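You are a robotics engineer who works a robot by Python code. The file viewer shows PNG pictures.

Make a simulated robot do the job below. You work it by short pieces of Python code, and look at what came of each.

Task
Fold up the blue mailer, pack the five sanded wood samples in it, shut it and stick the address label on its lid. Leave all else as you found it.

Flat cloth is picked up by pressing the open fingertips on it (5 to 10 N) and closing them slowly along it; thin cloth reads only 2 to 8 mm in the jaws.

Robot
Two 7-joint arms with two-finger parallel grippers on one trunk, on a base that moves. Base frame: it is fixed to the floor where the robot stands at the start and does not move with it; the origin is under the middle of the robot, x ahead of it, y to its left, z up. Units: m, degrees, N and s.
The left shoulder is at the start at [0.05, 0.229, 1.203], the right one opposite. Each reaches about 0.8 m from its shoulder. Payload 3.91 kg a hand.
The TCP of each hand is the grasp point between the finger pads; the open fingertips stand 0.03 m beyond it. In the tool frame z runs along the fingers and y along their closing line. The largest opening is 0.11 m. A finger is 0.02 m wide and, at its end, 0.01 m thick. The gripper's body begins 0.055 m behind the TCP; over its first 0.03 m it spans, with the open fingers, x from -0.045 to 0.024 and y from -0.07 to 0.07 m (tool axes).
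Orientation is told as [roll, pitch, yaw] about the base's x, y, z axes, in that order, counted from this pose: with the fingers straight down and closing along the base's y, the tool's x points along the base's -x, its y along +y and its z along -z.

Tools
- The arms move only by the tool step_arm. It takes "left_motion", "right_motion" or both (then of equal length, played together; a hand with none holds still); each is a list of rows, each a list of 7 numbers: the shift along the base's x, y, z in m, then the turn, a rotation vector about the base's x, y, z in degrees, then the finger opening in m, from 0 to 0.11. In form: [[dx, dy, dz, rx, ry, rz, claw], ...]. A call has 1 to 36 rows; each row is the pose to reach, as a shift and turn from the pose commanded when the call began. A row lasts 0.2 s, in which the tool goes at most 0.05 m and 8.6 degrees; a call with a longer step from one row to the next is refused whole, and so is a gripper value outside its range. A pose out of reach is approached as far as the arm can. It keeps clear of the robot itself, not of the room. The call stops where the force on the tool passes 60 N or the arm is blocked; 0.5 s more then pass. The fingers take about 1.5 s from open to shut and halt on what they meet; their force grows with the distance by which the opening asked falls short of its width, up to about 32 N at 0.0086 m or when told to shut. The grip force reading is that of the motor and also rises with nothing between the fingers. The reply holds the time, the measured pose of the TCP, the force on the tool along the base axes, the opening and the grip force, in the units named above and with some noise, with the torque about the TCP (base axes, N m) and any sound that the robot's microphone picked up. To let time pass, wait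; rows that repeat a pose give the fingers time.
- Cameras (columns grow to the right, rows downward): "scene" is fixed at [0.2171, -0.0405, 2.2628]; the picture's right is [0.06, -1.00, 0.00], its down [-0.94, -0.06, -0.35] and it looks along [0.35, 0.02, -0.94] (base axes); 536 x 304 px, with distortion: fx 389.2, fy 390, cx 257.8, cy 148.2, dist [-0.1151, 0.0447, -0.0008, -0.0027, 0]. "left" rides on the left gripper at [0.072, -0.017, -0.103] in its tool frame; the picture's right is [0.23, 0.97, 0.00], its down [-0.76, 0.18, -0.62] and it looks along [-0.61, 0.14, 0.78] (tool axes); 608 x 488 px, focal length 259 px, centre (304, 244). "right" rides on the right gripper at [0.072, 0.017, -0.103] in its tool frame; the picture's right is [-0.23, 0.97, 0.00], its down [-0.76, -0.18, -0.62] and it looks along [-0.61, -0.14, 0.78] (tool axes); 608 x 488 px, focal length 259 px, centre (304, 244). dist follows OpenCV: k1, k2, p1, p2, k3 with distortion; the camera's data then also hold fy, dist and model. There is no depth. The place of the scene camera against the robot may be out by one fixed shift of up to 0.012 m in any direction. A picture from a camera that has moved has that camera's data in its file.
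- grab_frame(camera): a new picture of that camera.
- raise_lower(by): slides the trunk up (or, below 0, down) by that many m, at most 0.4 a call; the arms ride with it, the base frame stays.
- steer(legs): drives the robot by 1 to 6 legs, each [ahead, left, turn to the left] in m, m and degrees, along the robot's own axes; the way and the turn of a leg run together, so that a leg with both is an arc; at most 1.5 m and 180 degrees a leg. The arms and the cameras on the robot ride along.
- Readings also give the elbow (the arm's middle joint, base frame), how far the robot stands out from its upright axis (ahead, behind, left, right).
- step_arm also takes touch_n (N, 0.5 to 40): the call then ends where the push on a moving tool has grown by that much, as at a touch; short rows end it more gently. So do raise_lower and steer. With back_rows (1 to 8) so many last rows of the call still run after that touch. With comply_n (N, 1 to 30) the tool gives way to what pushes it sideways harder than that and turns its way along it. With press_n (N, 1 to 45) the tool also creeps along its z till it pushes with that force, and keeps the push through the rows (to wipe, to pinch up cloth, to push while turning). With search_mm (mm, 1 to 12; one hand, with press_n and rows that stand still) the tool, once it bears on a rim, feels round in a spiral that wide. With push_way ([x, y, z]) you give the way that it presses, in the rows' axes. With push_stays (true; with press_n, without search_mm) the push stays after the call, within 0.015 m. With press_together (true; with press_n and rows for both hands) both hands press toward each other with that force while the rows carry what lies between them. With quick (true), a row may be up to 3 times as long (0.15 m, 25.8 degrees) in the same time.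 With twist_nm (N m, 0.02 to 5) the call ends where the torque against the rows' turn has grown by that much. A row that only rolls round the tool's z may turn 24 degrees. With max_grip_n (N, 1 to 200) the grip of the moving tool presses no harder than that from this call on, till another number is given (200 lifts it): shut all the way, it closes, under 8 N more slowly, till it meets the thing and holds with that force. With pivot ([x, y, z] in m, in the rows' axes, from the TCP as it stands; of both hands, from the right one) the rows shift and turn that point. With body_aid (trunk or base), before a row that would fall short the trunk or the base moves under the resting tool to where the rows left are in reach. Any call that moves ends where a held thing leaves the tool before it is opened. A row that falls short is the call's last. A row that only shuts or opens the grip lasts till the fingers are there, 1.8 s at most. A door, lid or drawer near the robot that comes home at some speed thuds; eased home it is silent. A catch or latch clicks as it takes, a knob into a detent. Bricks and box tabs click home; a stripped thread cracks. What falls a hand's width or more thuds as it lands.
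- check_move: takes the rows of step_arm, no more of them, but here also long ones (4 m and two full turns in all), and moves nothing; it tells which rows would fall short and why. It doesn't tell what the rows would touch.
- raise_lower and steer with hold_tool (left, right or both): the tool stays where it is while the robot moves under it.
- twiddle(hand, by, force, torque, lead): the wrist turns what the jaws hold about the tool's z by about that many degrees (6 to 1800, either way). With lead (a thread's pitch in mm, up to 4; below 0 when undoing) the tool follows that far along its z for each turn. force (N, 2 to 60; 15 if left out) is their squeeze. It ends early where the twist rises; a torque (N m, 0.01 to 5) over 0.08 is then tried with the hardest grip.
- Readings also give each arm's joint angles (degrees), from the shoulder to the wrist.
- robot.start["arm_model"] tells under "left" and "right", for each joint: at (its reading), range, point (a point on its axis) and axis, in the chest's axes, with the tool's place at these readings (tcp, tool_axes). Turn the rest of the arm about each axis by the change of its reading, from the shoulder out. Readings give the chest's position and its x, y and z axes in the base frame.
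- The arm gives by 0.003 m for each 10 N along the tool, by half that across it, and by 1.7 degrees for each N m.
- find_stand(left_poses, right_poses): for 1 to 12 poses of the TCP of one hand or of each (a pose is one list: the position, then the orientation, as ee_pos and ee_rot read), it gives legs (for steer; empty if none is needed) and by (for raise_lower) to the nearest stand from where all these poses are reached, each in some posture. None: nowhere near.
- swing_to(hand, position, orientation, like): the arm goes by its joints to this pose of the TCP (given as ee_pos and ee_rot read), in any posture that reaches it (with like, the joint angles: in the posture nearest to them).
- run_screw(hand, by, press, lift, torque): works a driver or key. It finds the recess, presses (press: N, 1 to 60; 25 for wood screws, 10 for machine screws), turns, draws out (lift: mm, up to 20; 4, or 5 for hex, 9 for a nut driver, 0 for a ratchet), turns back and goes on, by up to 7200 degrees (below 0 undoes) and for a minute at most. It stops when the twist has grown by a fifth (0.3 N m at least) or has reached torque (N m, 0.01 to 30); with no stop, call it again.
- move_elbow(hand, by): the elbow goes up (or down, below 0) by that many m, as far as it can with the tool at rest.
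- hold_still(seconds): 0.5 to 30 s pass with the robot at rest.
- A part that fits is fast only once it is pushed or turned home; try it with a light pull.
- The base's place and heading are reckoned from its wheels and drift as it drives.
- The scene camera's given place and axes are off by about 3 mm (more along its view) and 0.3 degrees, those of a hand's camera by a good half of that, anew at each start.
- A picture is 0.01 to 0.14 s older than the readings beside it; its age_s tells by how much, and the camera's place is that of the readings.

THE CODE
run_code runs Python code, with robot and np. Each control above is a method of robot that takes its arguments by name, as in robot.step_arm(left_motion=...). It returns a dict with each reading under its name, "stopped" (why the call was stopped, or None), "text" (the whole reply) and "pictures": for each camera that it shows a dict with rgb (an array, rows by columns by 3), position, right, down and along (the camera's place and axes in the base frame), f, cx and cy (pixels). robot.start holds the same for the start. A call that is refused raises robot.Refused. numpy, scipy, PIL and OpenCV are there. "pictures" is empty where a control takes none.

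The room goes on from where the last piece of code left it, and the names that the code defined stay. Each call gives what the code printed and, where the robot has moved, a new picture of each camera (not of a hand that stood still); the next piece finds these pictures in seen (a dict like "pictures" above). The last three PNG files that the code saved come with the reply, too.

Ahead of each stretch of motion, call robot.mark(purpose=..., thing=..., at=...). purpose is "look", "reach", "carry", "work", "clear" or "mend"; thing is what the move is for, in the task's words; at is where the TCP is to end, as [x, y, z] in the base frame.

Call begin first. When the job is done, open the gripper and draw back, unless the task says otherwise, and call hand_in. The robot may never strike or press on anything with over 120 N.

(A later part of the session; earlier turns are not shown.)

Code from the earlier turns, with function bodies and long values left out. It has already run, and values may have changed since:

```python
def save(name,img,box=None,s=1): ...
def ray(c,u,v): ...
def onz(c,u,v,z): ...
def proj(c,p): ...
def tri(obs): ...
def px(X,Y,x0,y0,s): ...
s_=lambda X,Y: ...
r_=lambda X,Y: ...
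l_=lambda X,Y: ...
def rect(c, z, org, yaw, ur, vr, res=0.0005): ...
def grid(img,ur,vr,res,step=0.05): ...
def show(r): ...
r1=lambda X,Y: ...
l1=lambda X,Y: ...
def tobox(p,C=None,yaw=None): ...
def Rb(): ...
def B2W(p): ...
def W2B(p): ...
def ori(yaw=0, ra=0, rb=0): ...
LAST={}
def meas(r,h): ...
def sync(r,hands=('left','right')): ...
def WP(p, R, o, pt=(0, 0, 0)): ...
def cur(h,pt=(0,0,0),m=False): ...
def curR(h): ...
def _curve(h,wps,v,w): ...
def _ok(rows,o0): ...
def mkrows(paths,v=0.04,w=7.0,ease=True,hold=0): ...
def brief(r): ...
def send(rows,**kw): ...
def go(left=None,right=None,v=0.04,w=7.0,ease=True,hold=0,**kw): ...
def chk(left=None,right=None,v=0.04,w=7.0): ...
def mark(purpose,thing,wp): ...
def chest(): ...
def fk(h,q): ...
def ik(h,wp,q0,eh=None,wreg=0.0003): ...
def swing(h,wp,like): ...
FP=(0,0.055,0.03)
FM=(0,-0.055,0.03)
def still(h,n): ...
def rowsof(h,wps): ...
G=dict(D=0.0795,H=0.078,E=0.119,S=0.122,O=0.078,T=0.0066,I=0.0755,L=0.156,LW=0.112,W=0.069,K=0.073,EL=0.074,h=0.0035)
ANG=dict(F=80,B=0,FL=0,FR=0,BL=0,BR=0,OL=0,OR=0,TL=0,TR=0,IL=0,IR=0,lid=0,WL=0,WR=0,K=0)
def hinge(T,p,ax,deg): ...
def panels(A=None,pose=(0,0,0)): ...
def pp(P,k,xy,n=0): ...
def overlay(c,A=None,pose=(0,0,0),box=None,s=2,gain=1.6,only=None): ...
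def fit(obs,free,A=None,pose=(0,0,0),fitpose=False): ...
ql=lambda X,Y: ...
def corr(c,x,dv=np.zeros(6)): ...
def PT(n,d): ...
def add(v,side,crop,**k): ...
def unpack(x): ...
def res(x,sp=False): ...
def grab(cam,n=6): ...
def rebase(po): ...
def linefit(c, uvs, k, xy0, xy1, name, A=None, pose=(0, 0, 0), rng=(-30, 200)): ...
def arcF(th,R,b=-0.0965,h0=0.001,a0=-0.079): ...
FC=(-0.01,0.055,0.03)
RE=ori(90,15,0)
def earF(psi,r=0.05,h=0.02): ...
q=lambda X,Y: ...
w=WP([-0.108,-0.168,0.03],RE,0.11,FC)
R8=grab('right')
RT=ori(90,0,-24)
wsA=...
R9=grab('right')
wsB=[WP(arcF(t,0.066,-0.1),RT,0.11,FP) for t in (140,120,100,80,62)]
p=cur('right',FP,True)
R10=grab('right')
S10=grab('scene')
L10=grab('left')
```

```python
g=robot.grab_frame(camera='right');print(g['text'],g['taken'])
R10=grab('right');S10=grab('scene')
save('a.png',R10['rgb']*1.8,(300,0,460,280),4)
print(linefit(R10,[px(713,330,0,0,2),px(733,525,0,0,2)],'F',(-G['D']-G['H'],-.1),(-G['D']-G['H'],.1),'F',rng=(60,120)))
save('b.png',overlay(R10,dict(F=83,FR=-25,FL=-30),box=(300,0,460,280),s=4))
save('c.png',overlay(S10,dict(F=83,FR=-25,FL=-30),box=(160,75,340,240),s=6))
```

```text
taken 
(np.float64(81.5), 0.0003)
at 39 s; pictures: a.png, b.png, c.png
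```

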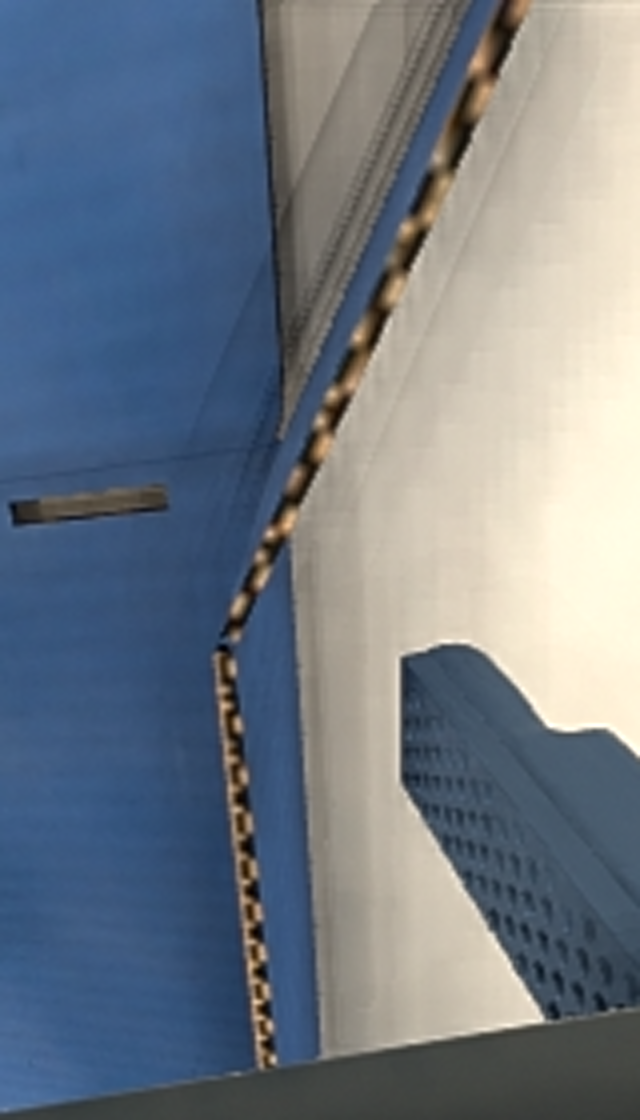

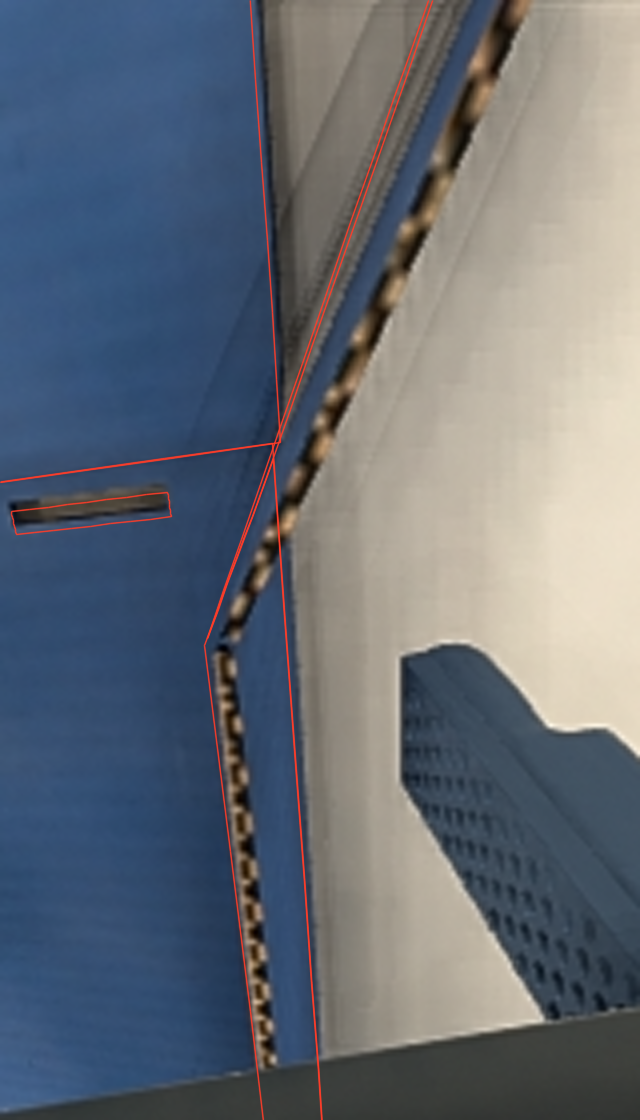

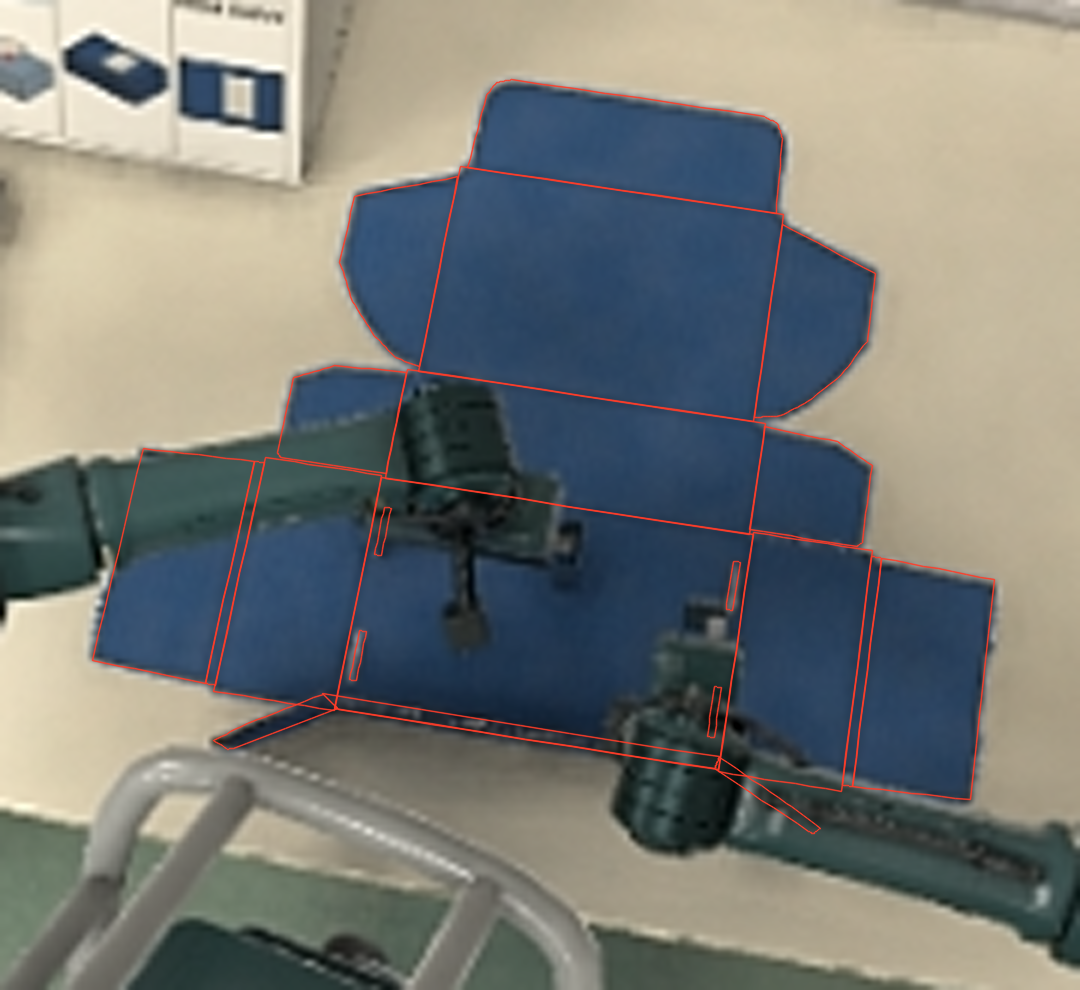

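```python
ANG.update(F=81.5,FR=-28,FL=-30)
def earF(psi,r=0.052,h=0.016):
    t=np.radians(psi);p=np.array([-0.081+r*np.sin(t),-0.1213-r*np.cos(t),h])
    if psi>90:p[0]+=0.009
    return p
wsB=[WP([-0.120,-0.125,0.045],ori(90,8,-12),0.11,FP),WP(earF(-48,h=0.02),RE,0.11,FC)]
wsC=[WP(earF(p),RE,0.11,FC) for p in (-25,0,25,50,75,100,120,140,157)]
chk(None,wsB+wsC,v=0.022)
mark('work','right front ear of the blue mailer',wsC[-1])
r=go(None,wsB+wsC,v=0.022)
print(cur('right',FC,True))
R11=grab('right');S11=grab('scene');save('a.png',overlay(R11,dict(FR=155)))
```

```text
15 rows: every row is in reach
t=42.7 stopped=None
 L tcp(box mm)=[33.  52.8 34.8] rpy=[ 0.  -0.5 -1.2] F=[ 0.7  3.9 31.2] M=[0.16 0.08 0.19] open=0.1096 grip=0.0 q=[  62   15  -84   80 -117   84 -114] elb=[-0.1   0.32  0.26]
 R tcp(box mm)=[  6.1 -90.5  42.6] rpy=[ -0.5 -14.9  90. ] F=[1.4 0.2 0.2] M=[ 0.01 -0.08 -0.05] open=0.1098 grip=0.1 q=[ 55  38 -77  98  71 -72 -36] elb=[-0.18 -0.38  0.26]
  >> left_still pressing with: 30
  >> right joints allow a turn about the tool's z of: [250.0, -140.0]
[-0.0486 -0.073   0.0157]
at 43 s; pictures: scene, right, a.png
```

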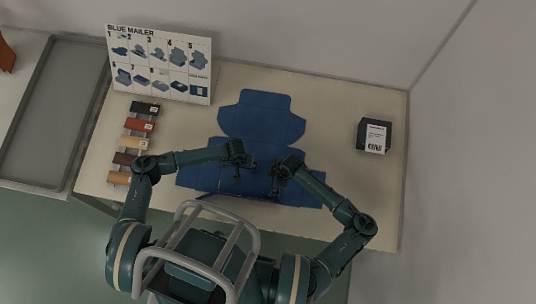

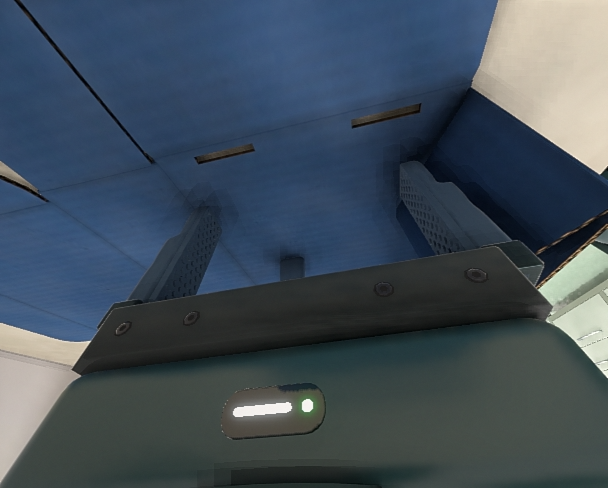

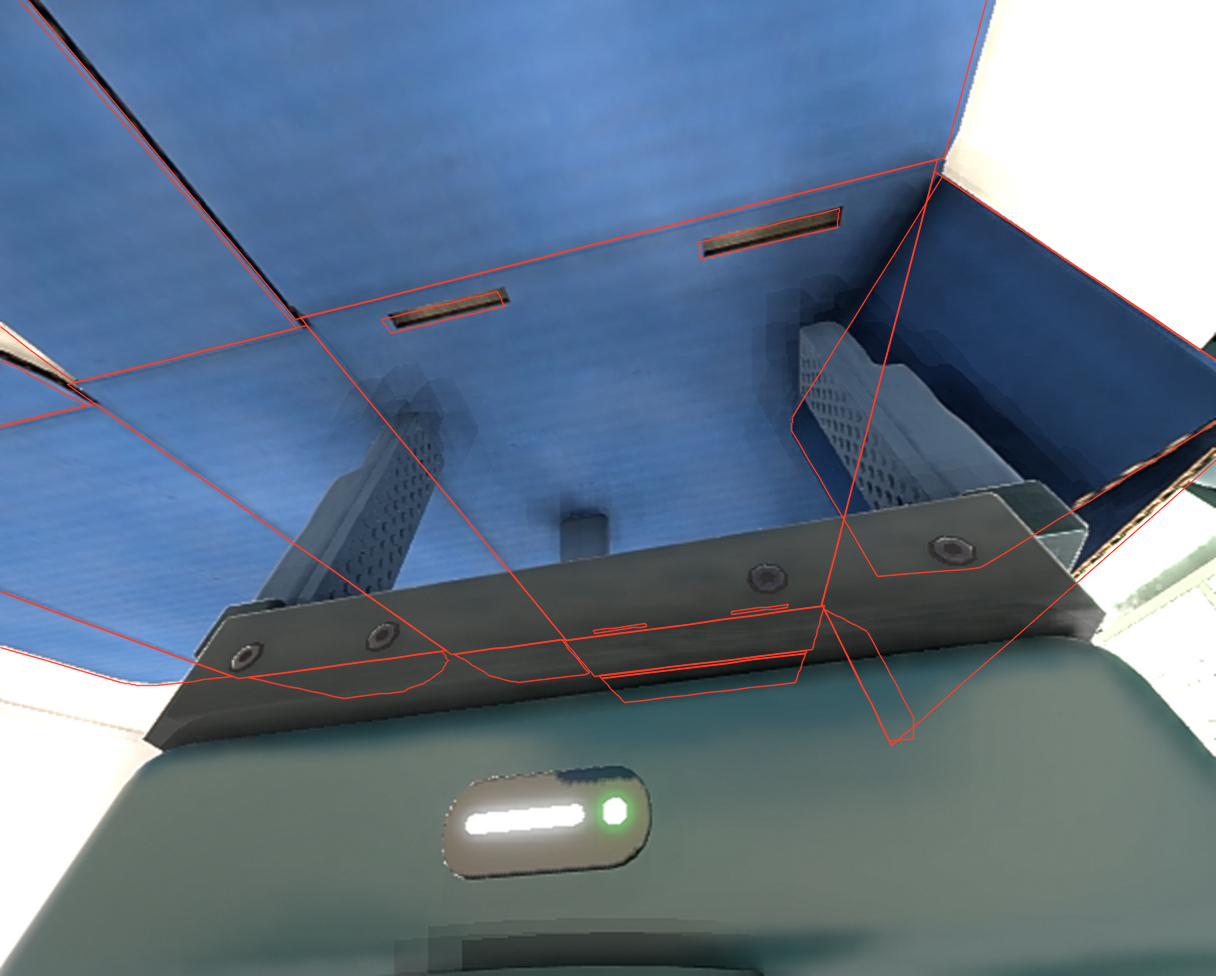

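```python
RS=ori(0,2.5,0)
ws=[WP(earF(135),RE,0.11,FC),WP(earF(110),RE,0.11,FC),WP([-0.024,-0.128,0.02],RE,0.11,FC),WP([-0.012,-0.148,0.028],ori(80,12),0.11,FC),WP([0.05,-0.135,0.036],ori(45,7),0.11,FP),WP([0.115,-0.203,0.022],ori(6,3),0.11,FM),WP([0.127,-0.202,0.008],RS,0.11,FM)]
chk(None,ws,v=0.03)
mark('reach','right back ear of the blue mailer',ws[-1])
r=go(None,ws,v=0.03)
print(cur('right',FM,True),cur('right',FM))
R12=grab('right');S12=grab('scene');save('a.png',overlay(R12,dict(FR=90)));save('c.png',overlay(S12,dict(FR=90),box=(160,75,340,240),s=6));save('b.png',S12['rgb']*1.8,(230,160,310,230),12)
```

```text
17 rows: every row is in reach
t=46.5 stopped=None
 L tcp(box mm)=[33.  52.8 34.8] rpy=[ 0.  -0.5 -1.2] F=[ 1.6  4.2 30.1] M=[0.17 0.1  0.2 ] open=0.1096 grip=0.0 q=[  62   15  -84   80 -117   84 -114] elb=[-0.1   0.32  0.26]
 R tcp(box mm)=[ 128.8 -148.    41.4] rpy=[ 2.7 -0.3  0.1] F=[-0.5 -0.2  0.9] M=[-0.05 -0.   -0.03] open=0.1100 grip=0.0 q=[ 62  24 -72  62  67 -82  34] elb=[-0.13 -0.31  0.27]
  >> left_still pressing with: 30
  >> right joints allow a turn about the tool's z of: [140.0, -200.0]
[ 0.129  -0.2015  0.0088] [ 0.127 -0.202  0.008]
at 47 s; pictures: scene, right, a.png, c.png, b.png
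```

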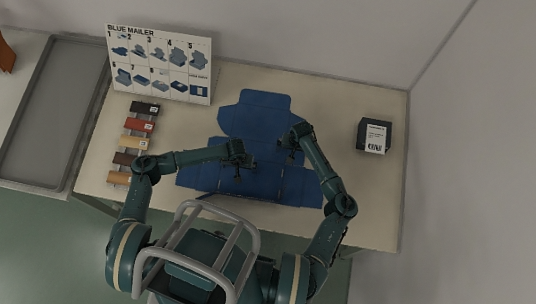

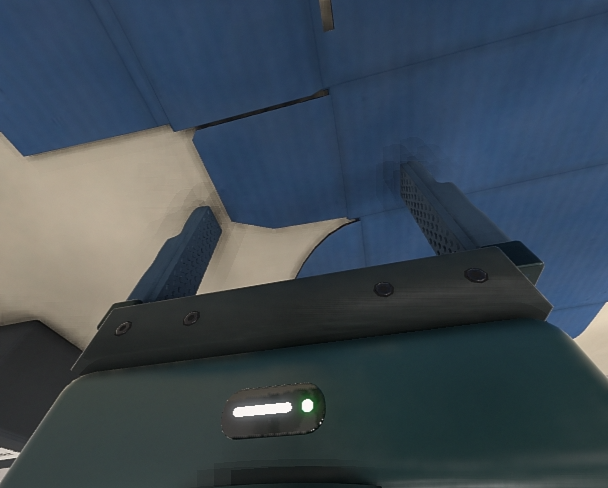

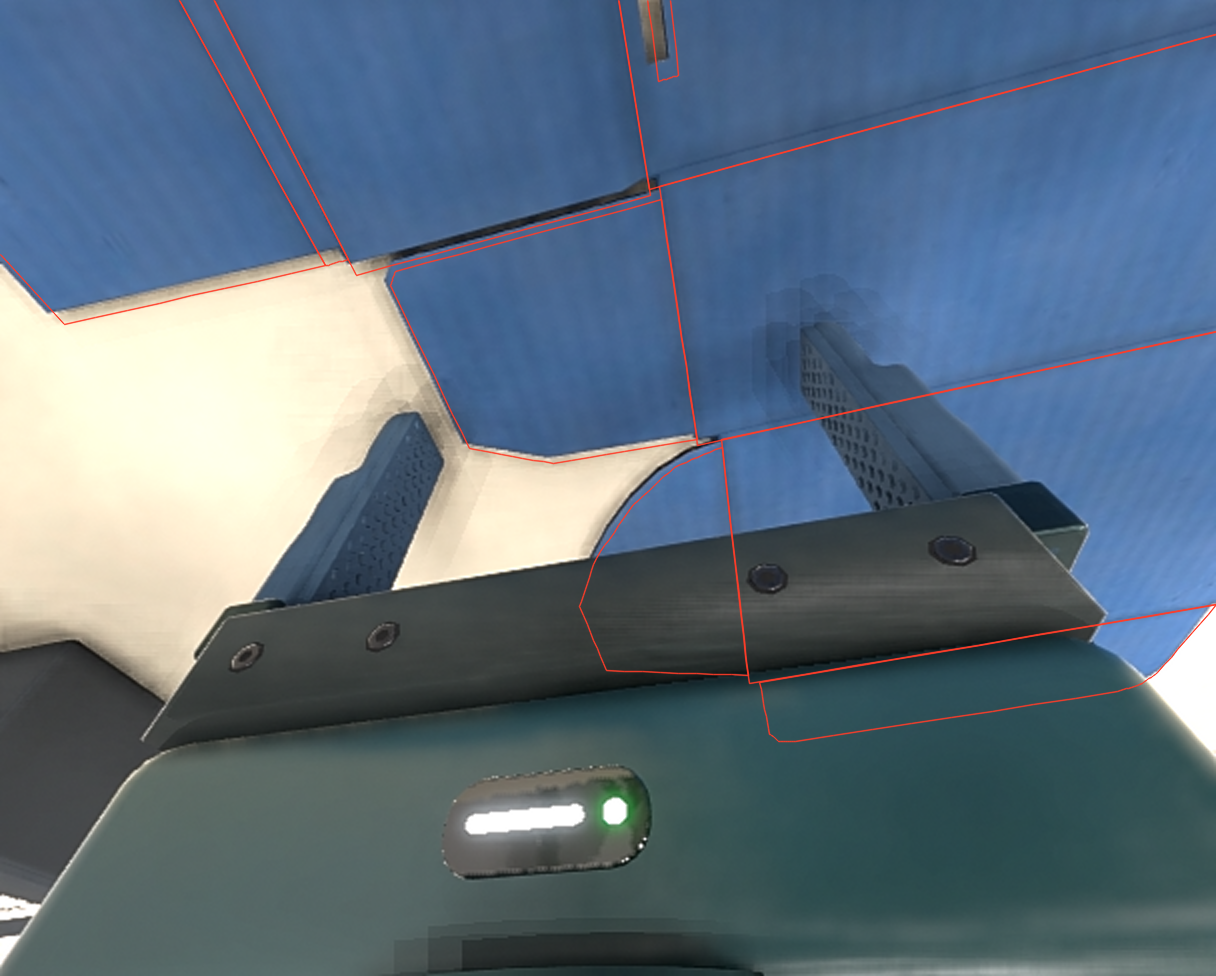

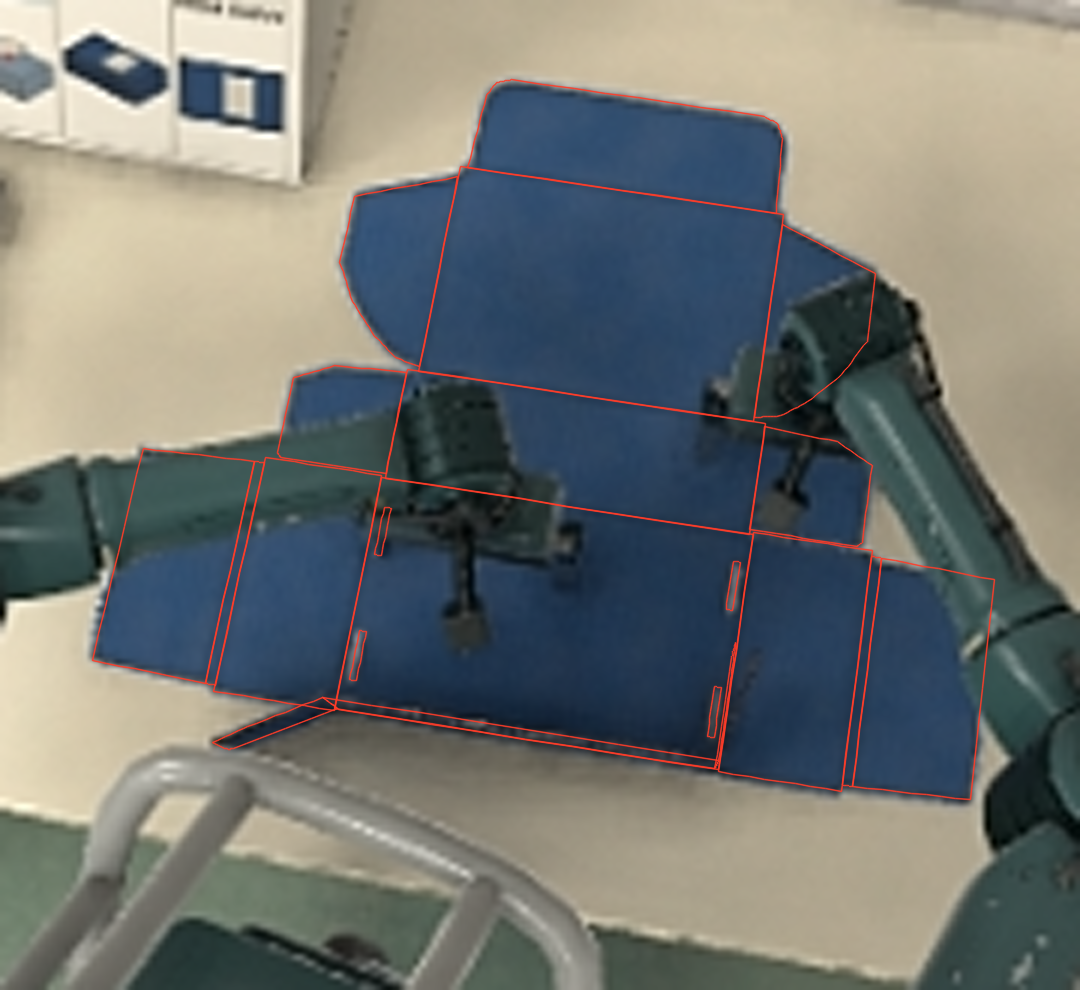

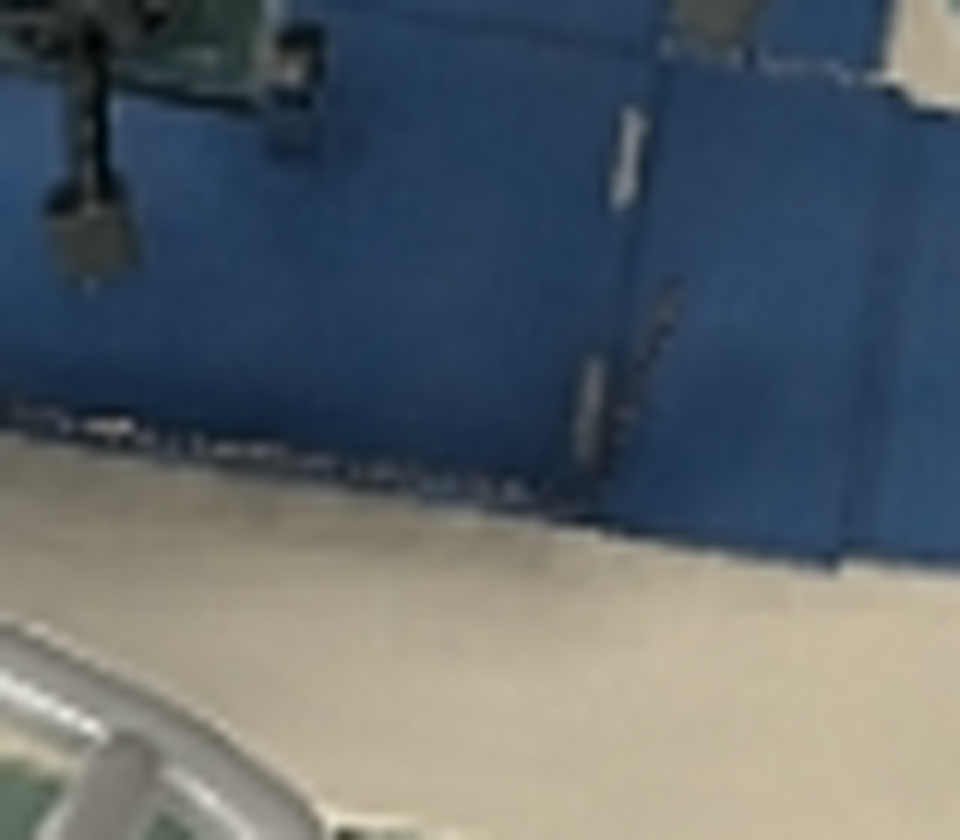

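```python
q=lambda X,Y:(R12,)+px(X,Y,0,0,2)
B,po=fit([('base',(.081,-.1213),q(657,183)),('base',(.058,-.1171),q(656,62)),('base',(.0803,-.2025),q(348,263)),('base',(.0731,-.2843),q(52,311)),('base',(.1588,-.1134),q(722,438)),('base',(.1387,-.1953),q(466,443))],[],fitpose=True)
rebase((-0.0008,-0.0003,-0.3));ANG['FR']=80
w=WP([0.127,-0.200,-0.0018],RS,0.11,FM)
mark('reach','right back ear of the blue mailer',w)
r=go(None,[w],v=0.004,hold=2)
print(cur('right',FM,True),cur('right',FM))
```

```text
{} [-0.0022 -0.0002 -0.1188] res [-0.1  0.5  1.1 -0.9  0.6  0.5  0.1  0.9 -1.5 -0.2 -1.  -0.8]
{'C': array([0.6276, 0.0098, 0.799 ]), 'yaw': -6.01}
t=47.8 stopped=None
 L tcp(box mm)=[33.5 53.3 34.8] rpy=[ 0.  -0.5 -0.9] F=[ 1.   2.8 30.9] M=[0.2  0.09 0.19] open=0.1096 grip=0.0 q=[  62   15  -84   80 -117   84 -114] elb=[-0.1   0.32  0.26]
 R tcp(box mm)=[ 130.4 -146.    33.9] rpy=[ 2.2 -0.1  0.1] F=[1.2 0.4 2.5] M=[-0.18 -0.05  0.08] open=0.1100 grip=0.1 q=[ 62  23 -72  61  67 -81  34] elb=[-0.13 -0.3   0.27]
  >> left_mean force: [1.24, 3.52, 30.69]
  >> left_still pressing with: 30
  >> right_mean force: [0.75, -0.58, 3.53]
  >> right joints allow a turn about the tool's z of: [140.0, -200.0]
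[ 0.1306 -0.1998  0.0018] [ 0.127  -0.2    -0.0018]
at 48 s; pictures: scene, right
```

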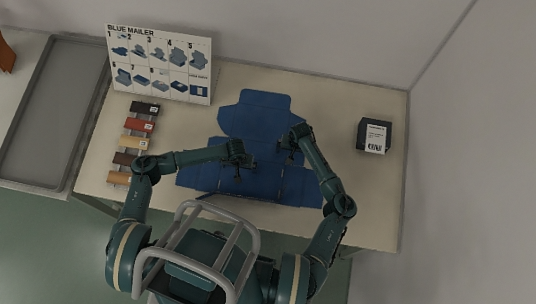

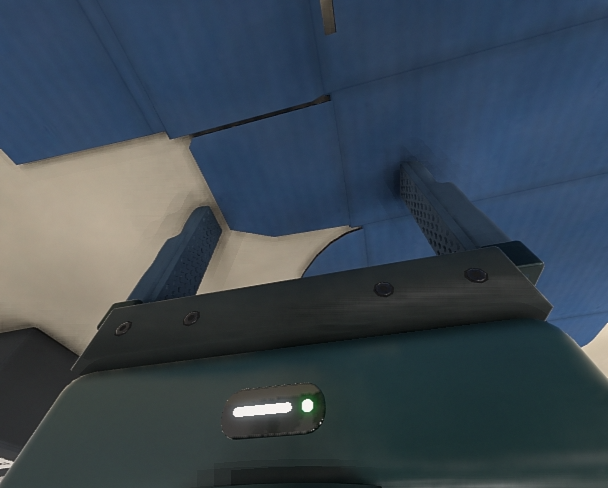

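```python
w=WP([0.126,-0.191,-0.0018],RS,0.11,FM)
mark('work','right back ear of the blue mailer',w)
r=go(None,[w],v=0.003,ease=False,hold=1)
print(cur('right',FM,True),cur('right',FM))
seq=[(7,0.001,0),(13,0.005,0.0001),(19,0.009,0.0004),(24,0.014,0.001),(25,0.019,0.002),(25,0.024,0.0034)]
ws=[WP([0.126,-0.191+db,h],ori(0,t,0),0.11,FM) for t,h,db in seq]
Fb=Rb().inv().apply(r['right_force'])[1]
if Fb<-2.5:
    r=send({'right':rowsof('right',ws)},press_n=4,push_way=Rb().apply([0,1,0]).tolist())
    print(cur('right',FM,True))
R13=grab('right');save('a.png',overlay(R13,dict(BR=18),box=(100,60,400,300),s=4))
```

```text
t=48.9 stopped=None
 L tcp(box mm)=[33.5 53.3 34.8] rpy=[ 0.  -0.6 -0.9] F=[ 1.4  4.7 30.8] M=[0.2  0.15 0.2 ] open=0.1096 grip=0.1 q=[  62   15  -84   80 -117   84 -114] elb=[-0.11  0.32  0.26]
 R tcp(box mm)=[ 128.5 -140.2   33.4] rpy=[ 1.7  0.  -0.1] F=[ 1.2 -5.2  3.8] M=[-0.41 -0.    0.08] open=0.1100 grip=0.3 q=[ 62  22 -73  61  66 -81  35] elb=[-0.12 -0.3   0.27]
  >> left_still pressing with: 30
  >> right joints allow a turn about the tool's z of: [140.0, -210.0]
[ 0.1284 -0.1943  0.0018] [ 0.126  -0.191  -0.0018]
t=50.5 stopped=None
 L tcp(box mm)=[33.5 53.3 34.8] rpy=[ 0.  -0.5 -0.9] F=[ 0.9  4.8 30.7] M=[0.13 0.11 0.18] open=0.1096 grip=0.1 q=[  62   15  -84   80 -117   84 -114] elb=[-0.11  0.32  0.26]
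 R tcp(box mm)=[ 127.7 -152.7   75. ] rpy=[23.9 -0.3 -0.3] F=[ 1.1 -8.5  1.7] M=[-0.48 -0.06  0.07] open=0.1100 grip=0.3 q=[ 58  31 -60  65  82 -78  24] elb=[-0.15 -0.34  0.26]
  >> left_still pressing with: 30
  >> right joints allow a turn about the tool's z of: [150.0, -190.0]
[ 0.1278 -0.1908  0.0253]
at 51 s; pictures: scene, right, a.png
```

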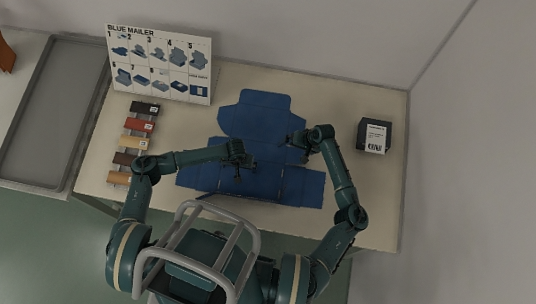

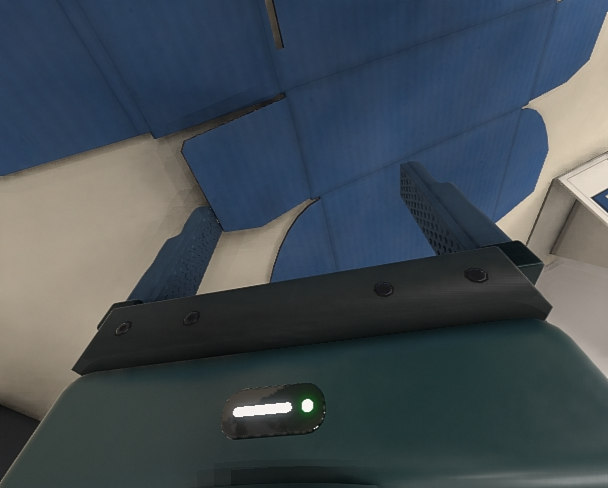

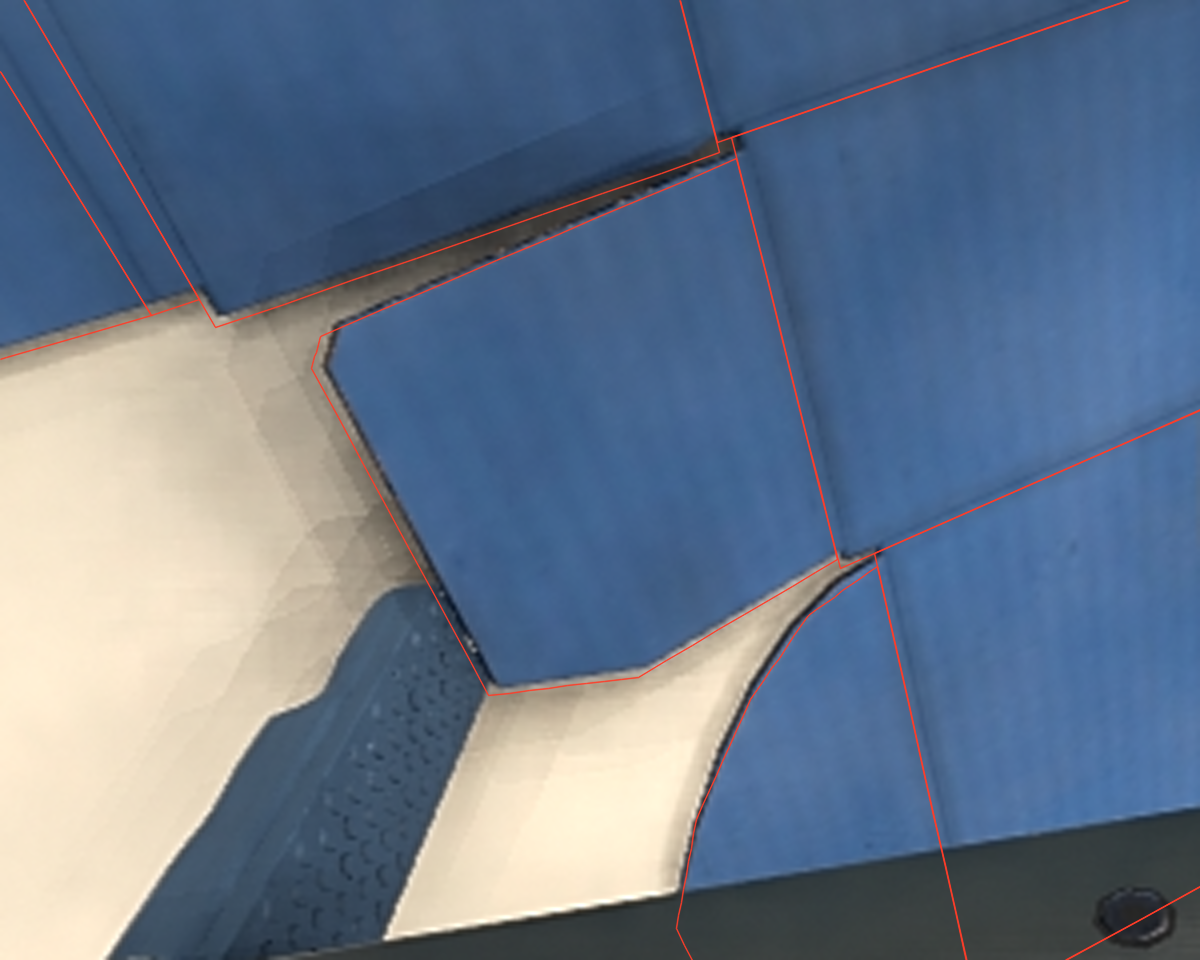

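```python
def FMo(o): return (0,-o/2,0.03)
def FPo(o): return (0,o/2,0.03)
def arcE(th,R,a=0.128,b0=-0.1213,h0=0.001,db=0):
    t=np.radians(th);return np.array([a,b0-R*np.cos(t)+db,h0+R*np.sin(t)])
print(cur('right',FM))
ws=[WP(arcE(28,0.0755),ori(0,25),0.11,FM),WP(arcE(40,0.073),ori(0,25),0.11,FM),WP(arcE(52,0.066),ori(0,24),0.105,FMo(0.105)),
    WP(arcE(64,0.059,0.129,db=-0.002),ori(0,17,3),0.08,FMo(0.08)),WP(arcE(76,0.054,0.129,db=-0.003),ori(0,8,6),0.05,FMo(0.05)),WP(arcE(88,0.052,0.129,db=-0.003),ori(0,0,9),0.016,FMo(0.016))]
print(ori(0,0,9).apply([0,0,1]))
chk(None,ws,v=0.012)
mark('work','right back ear of the blue mailer',ws[-1])
r=go(None,ws,v=0.012,hold=1)
print(cur('right',FMo(r['right_opening']),True),cur('right',FMo(0.016)))
R14=grab('right');save('a.png',overlay(R14,dict(BR=86),box=(100,60,500,340),s=3))
```

```text
[ 0.1278 -0.1908  0.0253]
[-0.1564  0.     -0.9877]
11 rows: every row is in reach
t=53.2 stopped=None
 L tcp(box mm)=[33.5 53.3 34.8] rpy=[ 0.  -0.5 -0.9] F=[ 1.1  4.9 27.2] M=[0.13 0.08 0.15] open=0.1096 grip=0.1 q=[  62   15  -84   80 -117   84 -114] elb=[-0.1   0.32  0.26]
 R tcp(box mm)=[ 132.9 -114.3   83.3] rpy=[1.2 9.3 0.3] F=[ 0.2 -1.3  0.2] M=[-0.04 -0.   -0.01] open=0.0157 grip=0.7 q=[ 68  14 -71  50  72 -94  31] elb=[-0.1  -0.26  0.29]
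  >> left_still pressing with: 30
  >> right joints allow a turn about the tool's z of: [140.0, -200.0]
[ 0.1281 -0.1216  0.0535] [ 0.129  -0.1261  0.053 ]
at 53 s; pictures: scene, right, a.png
```

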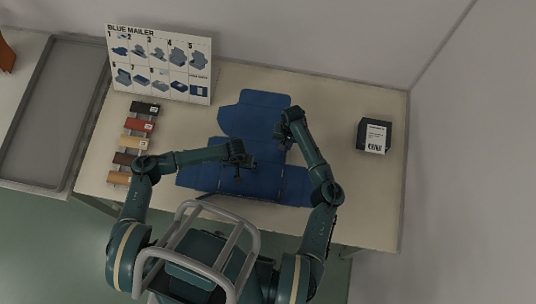

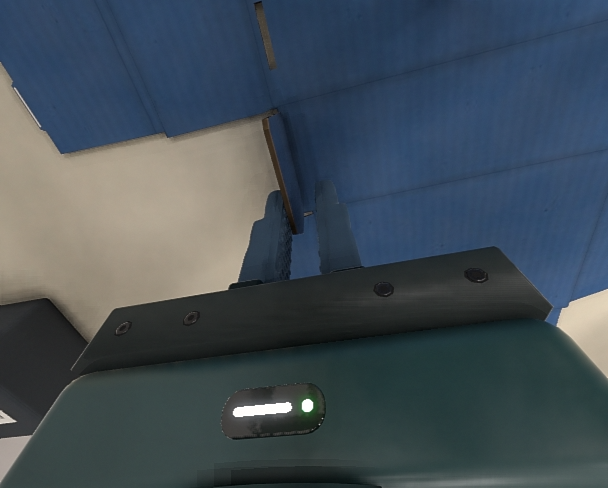

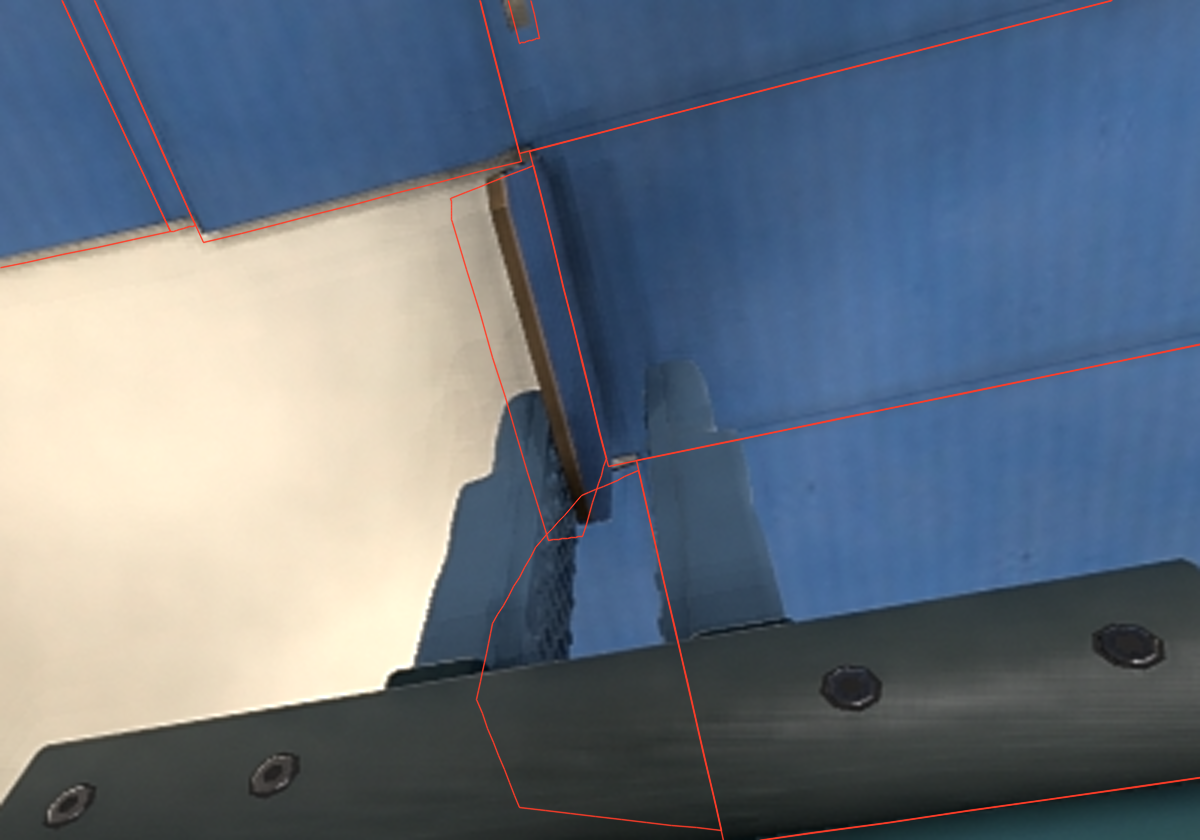

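```python
sync(LAST['r'],['right'])
PV=(0,0,0.019)
print(cur('right',PV))
def hand(th,u=0.051,v=0.0632,b=-0.1213):
    t=np.radians(th);return np.array([0.079+u*np.cos(t)-v*np.sin(t),b,0.001+u*np.sin(t)+v*np.cos(t)])
w=WP(hand(0),ori(0,0,9),0.0,PV)
mark('reach','right back ear of the blue mailer',w)
rows=rowsof('right',[w]*3);rows[0,6]=0.006
r=send({'right':rows},max_grip_n=9)
if r['right_opening']<0.004:
    ws=[WP(hand(t),ori(0,0,9-14*t/90),0.0,PV) for t in (8,16,24,32,40,48)]
    mark('work','fold up the back wall of the blue mailer',ws[-1])
    r=go(None,ws,v=0.012)
    print(cur('right',PV,True))
R15=grab('right');S15=grab('scene');save('a.png',overlay(R15,dict(BR=90,B=45),box=(100,60,500,340),s=3));save('c.png',overlay(S15,dict(BR=90,B=45),box=(160,65,340,240),s=6))
```

```text
[ 0.1299 -0.114   0.0646]
t=54.5 stopped=None
 L tcp(box mm)=[33.4 53.3 34.8] rpy=[ 0.  -0.5 -0.9] F=[ 0.1  4.4 30.1] M=[0.21 0.12 0.19] open=0.1096 grip=0.0 q=[  62   15  -84   80 -117   84 -114] elb=[-0.1   0.32  0.26]
 R tcp(box mm)=[ 132.5 -119.7   82. ] rpy=[ 0.1  8.9 -0.2] F=[ 0.7 -0.1 -0.2] M=[0.06 0.01 0.04] open=0.0025 grip=13.2 q=[ 68  15 -71  51  71 -94  32] elb=[-0.1  -0.26  0.29]
  >> left_mean force: [1.48, 4.27, 30.89]
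  >> left_still pressing with: 30
  >> right_mean force: [-0.1, 0.51, -0.25]
  >> right joints allow a turn about the tool's z of: [140.0, -200.0]
t=56.3 stopped=None
 L tcp(box mm)=[31.7 52.3 33.5] rpy=[-0.  -0.3 -1.8] F=[-1.8  1.4 29. ] M=[ 0.2   0.14 -0.22] open=0.1096 grip=0.0 q=[  62   15  -84   80 -117   84 -115] elb=[-0.1   0.32  0.26]
 R tcp(box mm)=[  69.5 -122.9  103.4] rpy=[ 0.2  0.5 -0.7] F=[ 6.9 -3.1  3.7] M=[-0.11 -0.26 -0.03] open=0.0027 grip=14.0 q=[ 63  30 -71  85  67 -93  50] elb=[-0.13 -0.34  0.29]
  >> left_still pressing with: 30
  >> right joints allow a turn about the tool's z of: [140.0, -220.0]
[ 0.0693 -0.1229  0.0844]
at 56 s; pictures: scene, right, a.png, c.png
```

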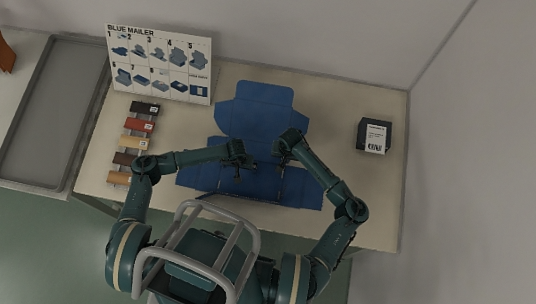

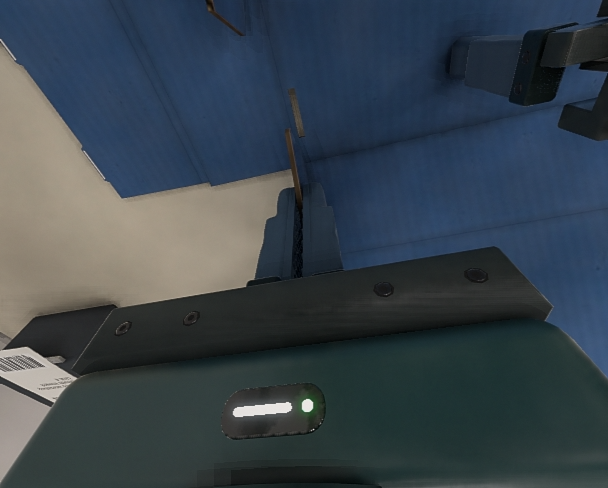

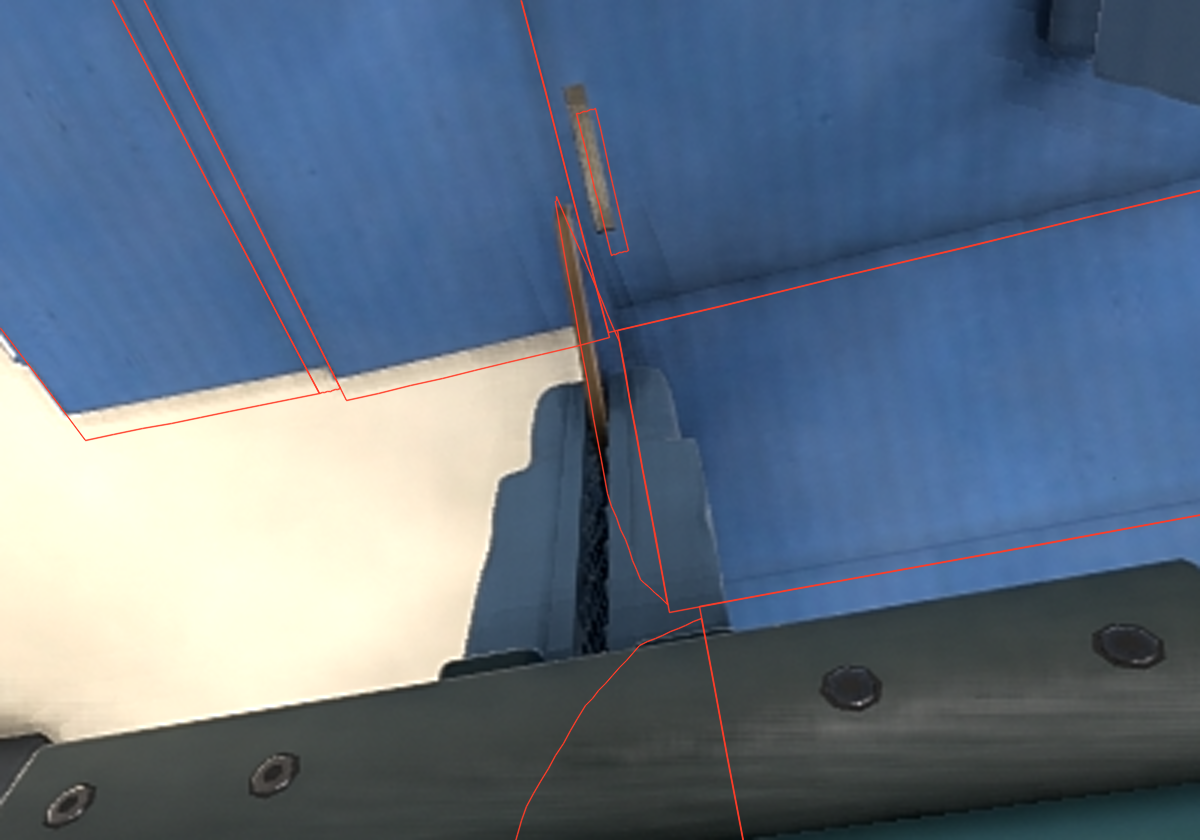

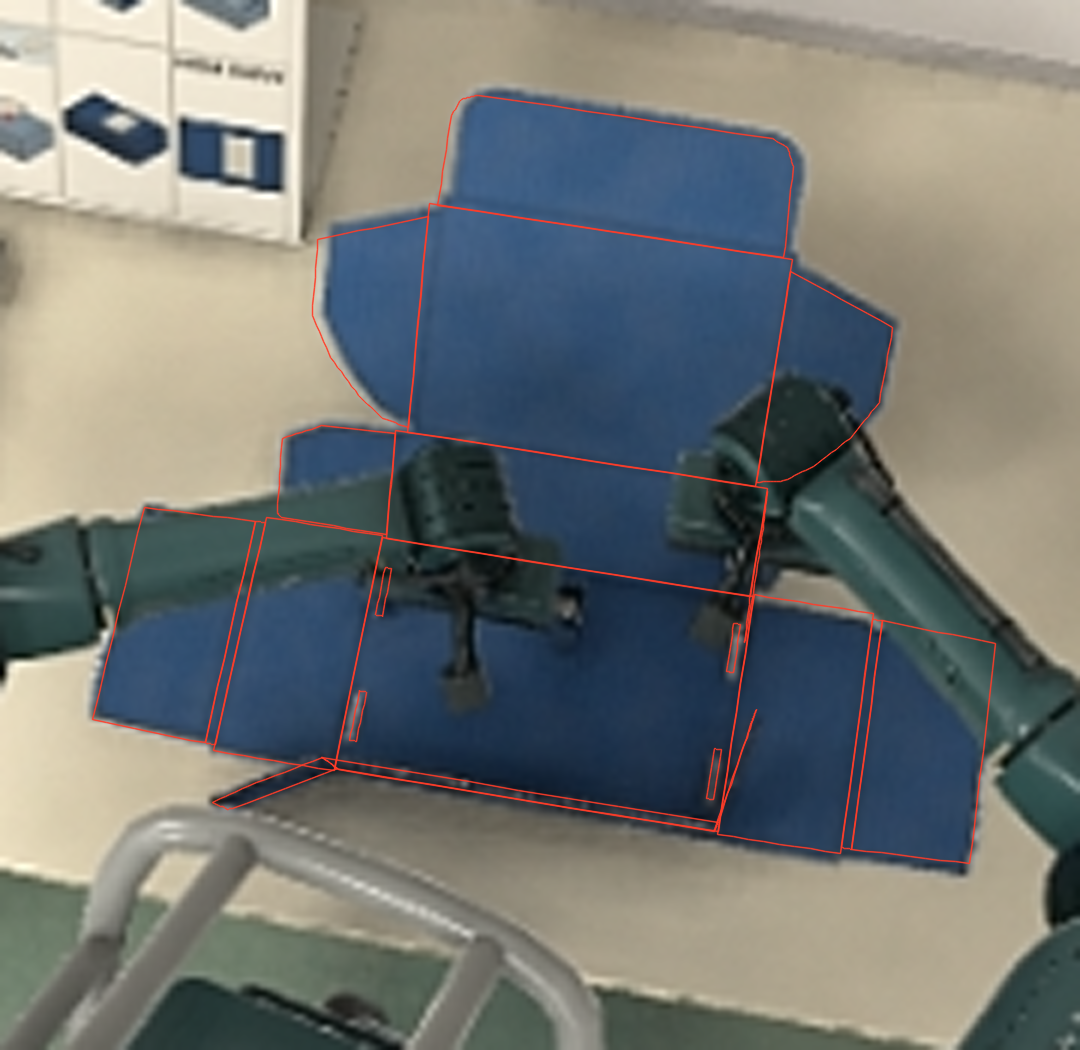

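```python
q=lambda X,Y:(R15,)+px(X,Y,100,60,3)
sq=lambda X,Y:(S15,)+px(X,Y,160,65,6)
obs=[('base',(.0256,-.1171),q(574,86)),('base',(.058,-.1171),q(605,232)),('base',(.0803,-.2025),q(338,380)),('base',(.0731,-.2843),q(67,414)),
 ('BR',(.079+.004,-.1953),q(565,205)),('B',(.1572,-.098),q(760,573)),('B',(.1572,0.0),q(1180,490)),
 ('base',(-.0731,-.2843),sq(968,874)),('base',(-.0731,.2843),sq(91,716)),('WR',(.2801,-.1816),sq(898,322)),('WL',(.2801,.1816),sq(330,226))]
B,po=fit(obs[:5]+obs[7:],['B','lid','BR'],dict(B=40,BR=90),fitpose=True)
save('a.png',overlay(R15,B,po,box=(100,0,608,340),s=2.5));save('c.png',overlay(S15,B,po,box=(160,65,340,240),s=6))
P=panels(B,po);T=np.linalg.inv(P['BR'][0])
for pt in ((0,0,0.019),(0.01,0,0.03),(-0.01,0,0.03)):
    x=T@np.r_[cur('right',pt,True),1];print('u,v',x[0]-0.079,-x[1]-0.1213,x[2])
```

```text
{'B': 38.7, 'lid': -1.2, 'BR': 91.5} [-0.003   0.0007 -0.9292] res [ 0.4  0.   0.9 -0.5 -1.3  0.2 -0.3  0.9  0.   0.  -0.5 -0.  -0.1 -0.1
 -0.2 -0.   0.1  0.2]
u,v 0.04817017714276199 0.06757941309152495 -0.00279047849972317
u,v 0.033469869368159974 0.06536624836074363 -0.0027370630861976233
u,v 0.048977051924231754 0.052742481544569245 -0.002327428439816299
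at 56 s; pictures: a.png, c.png
```

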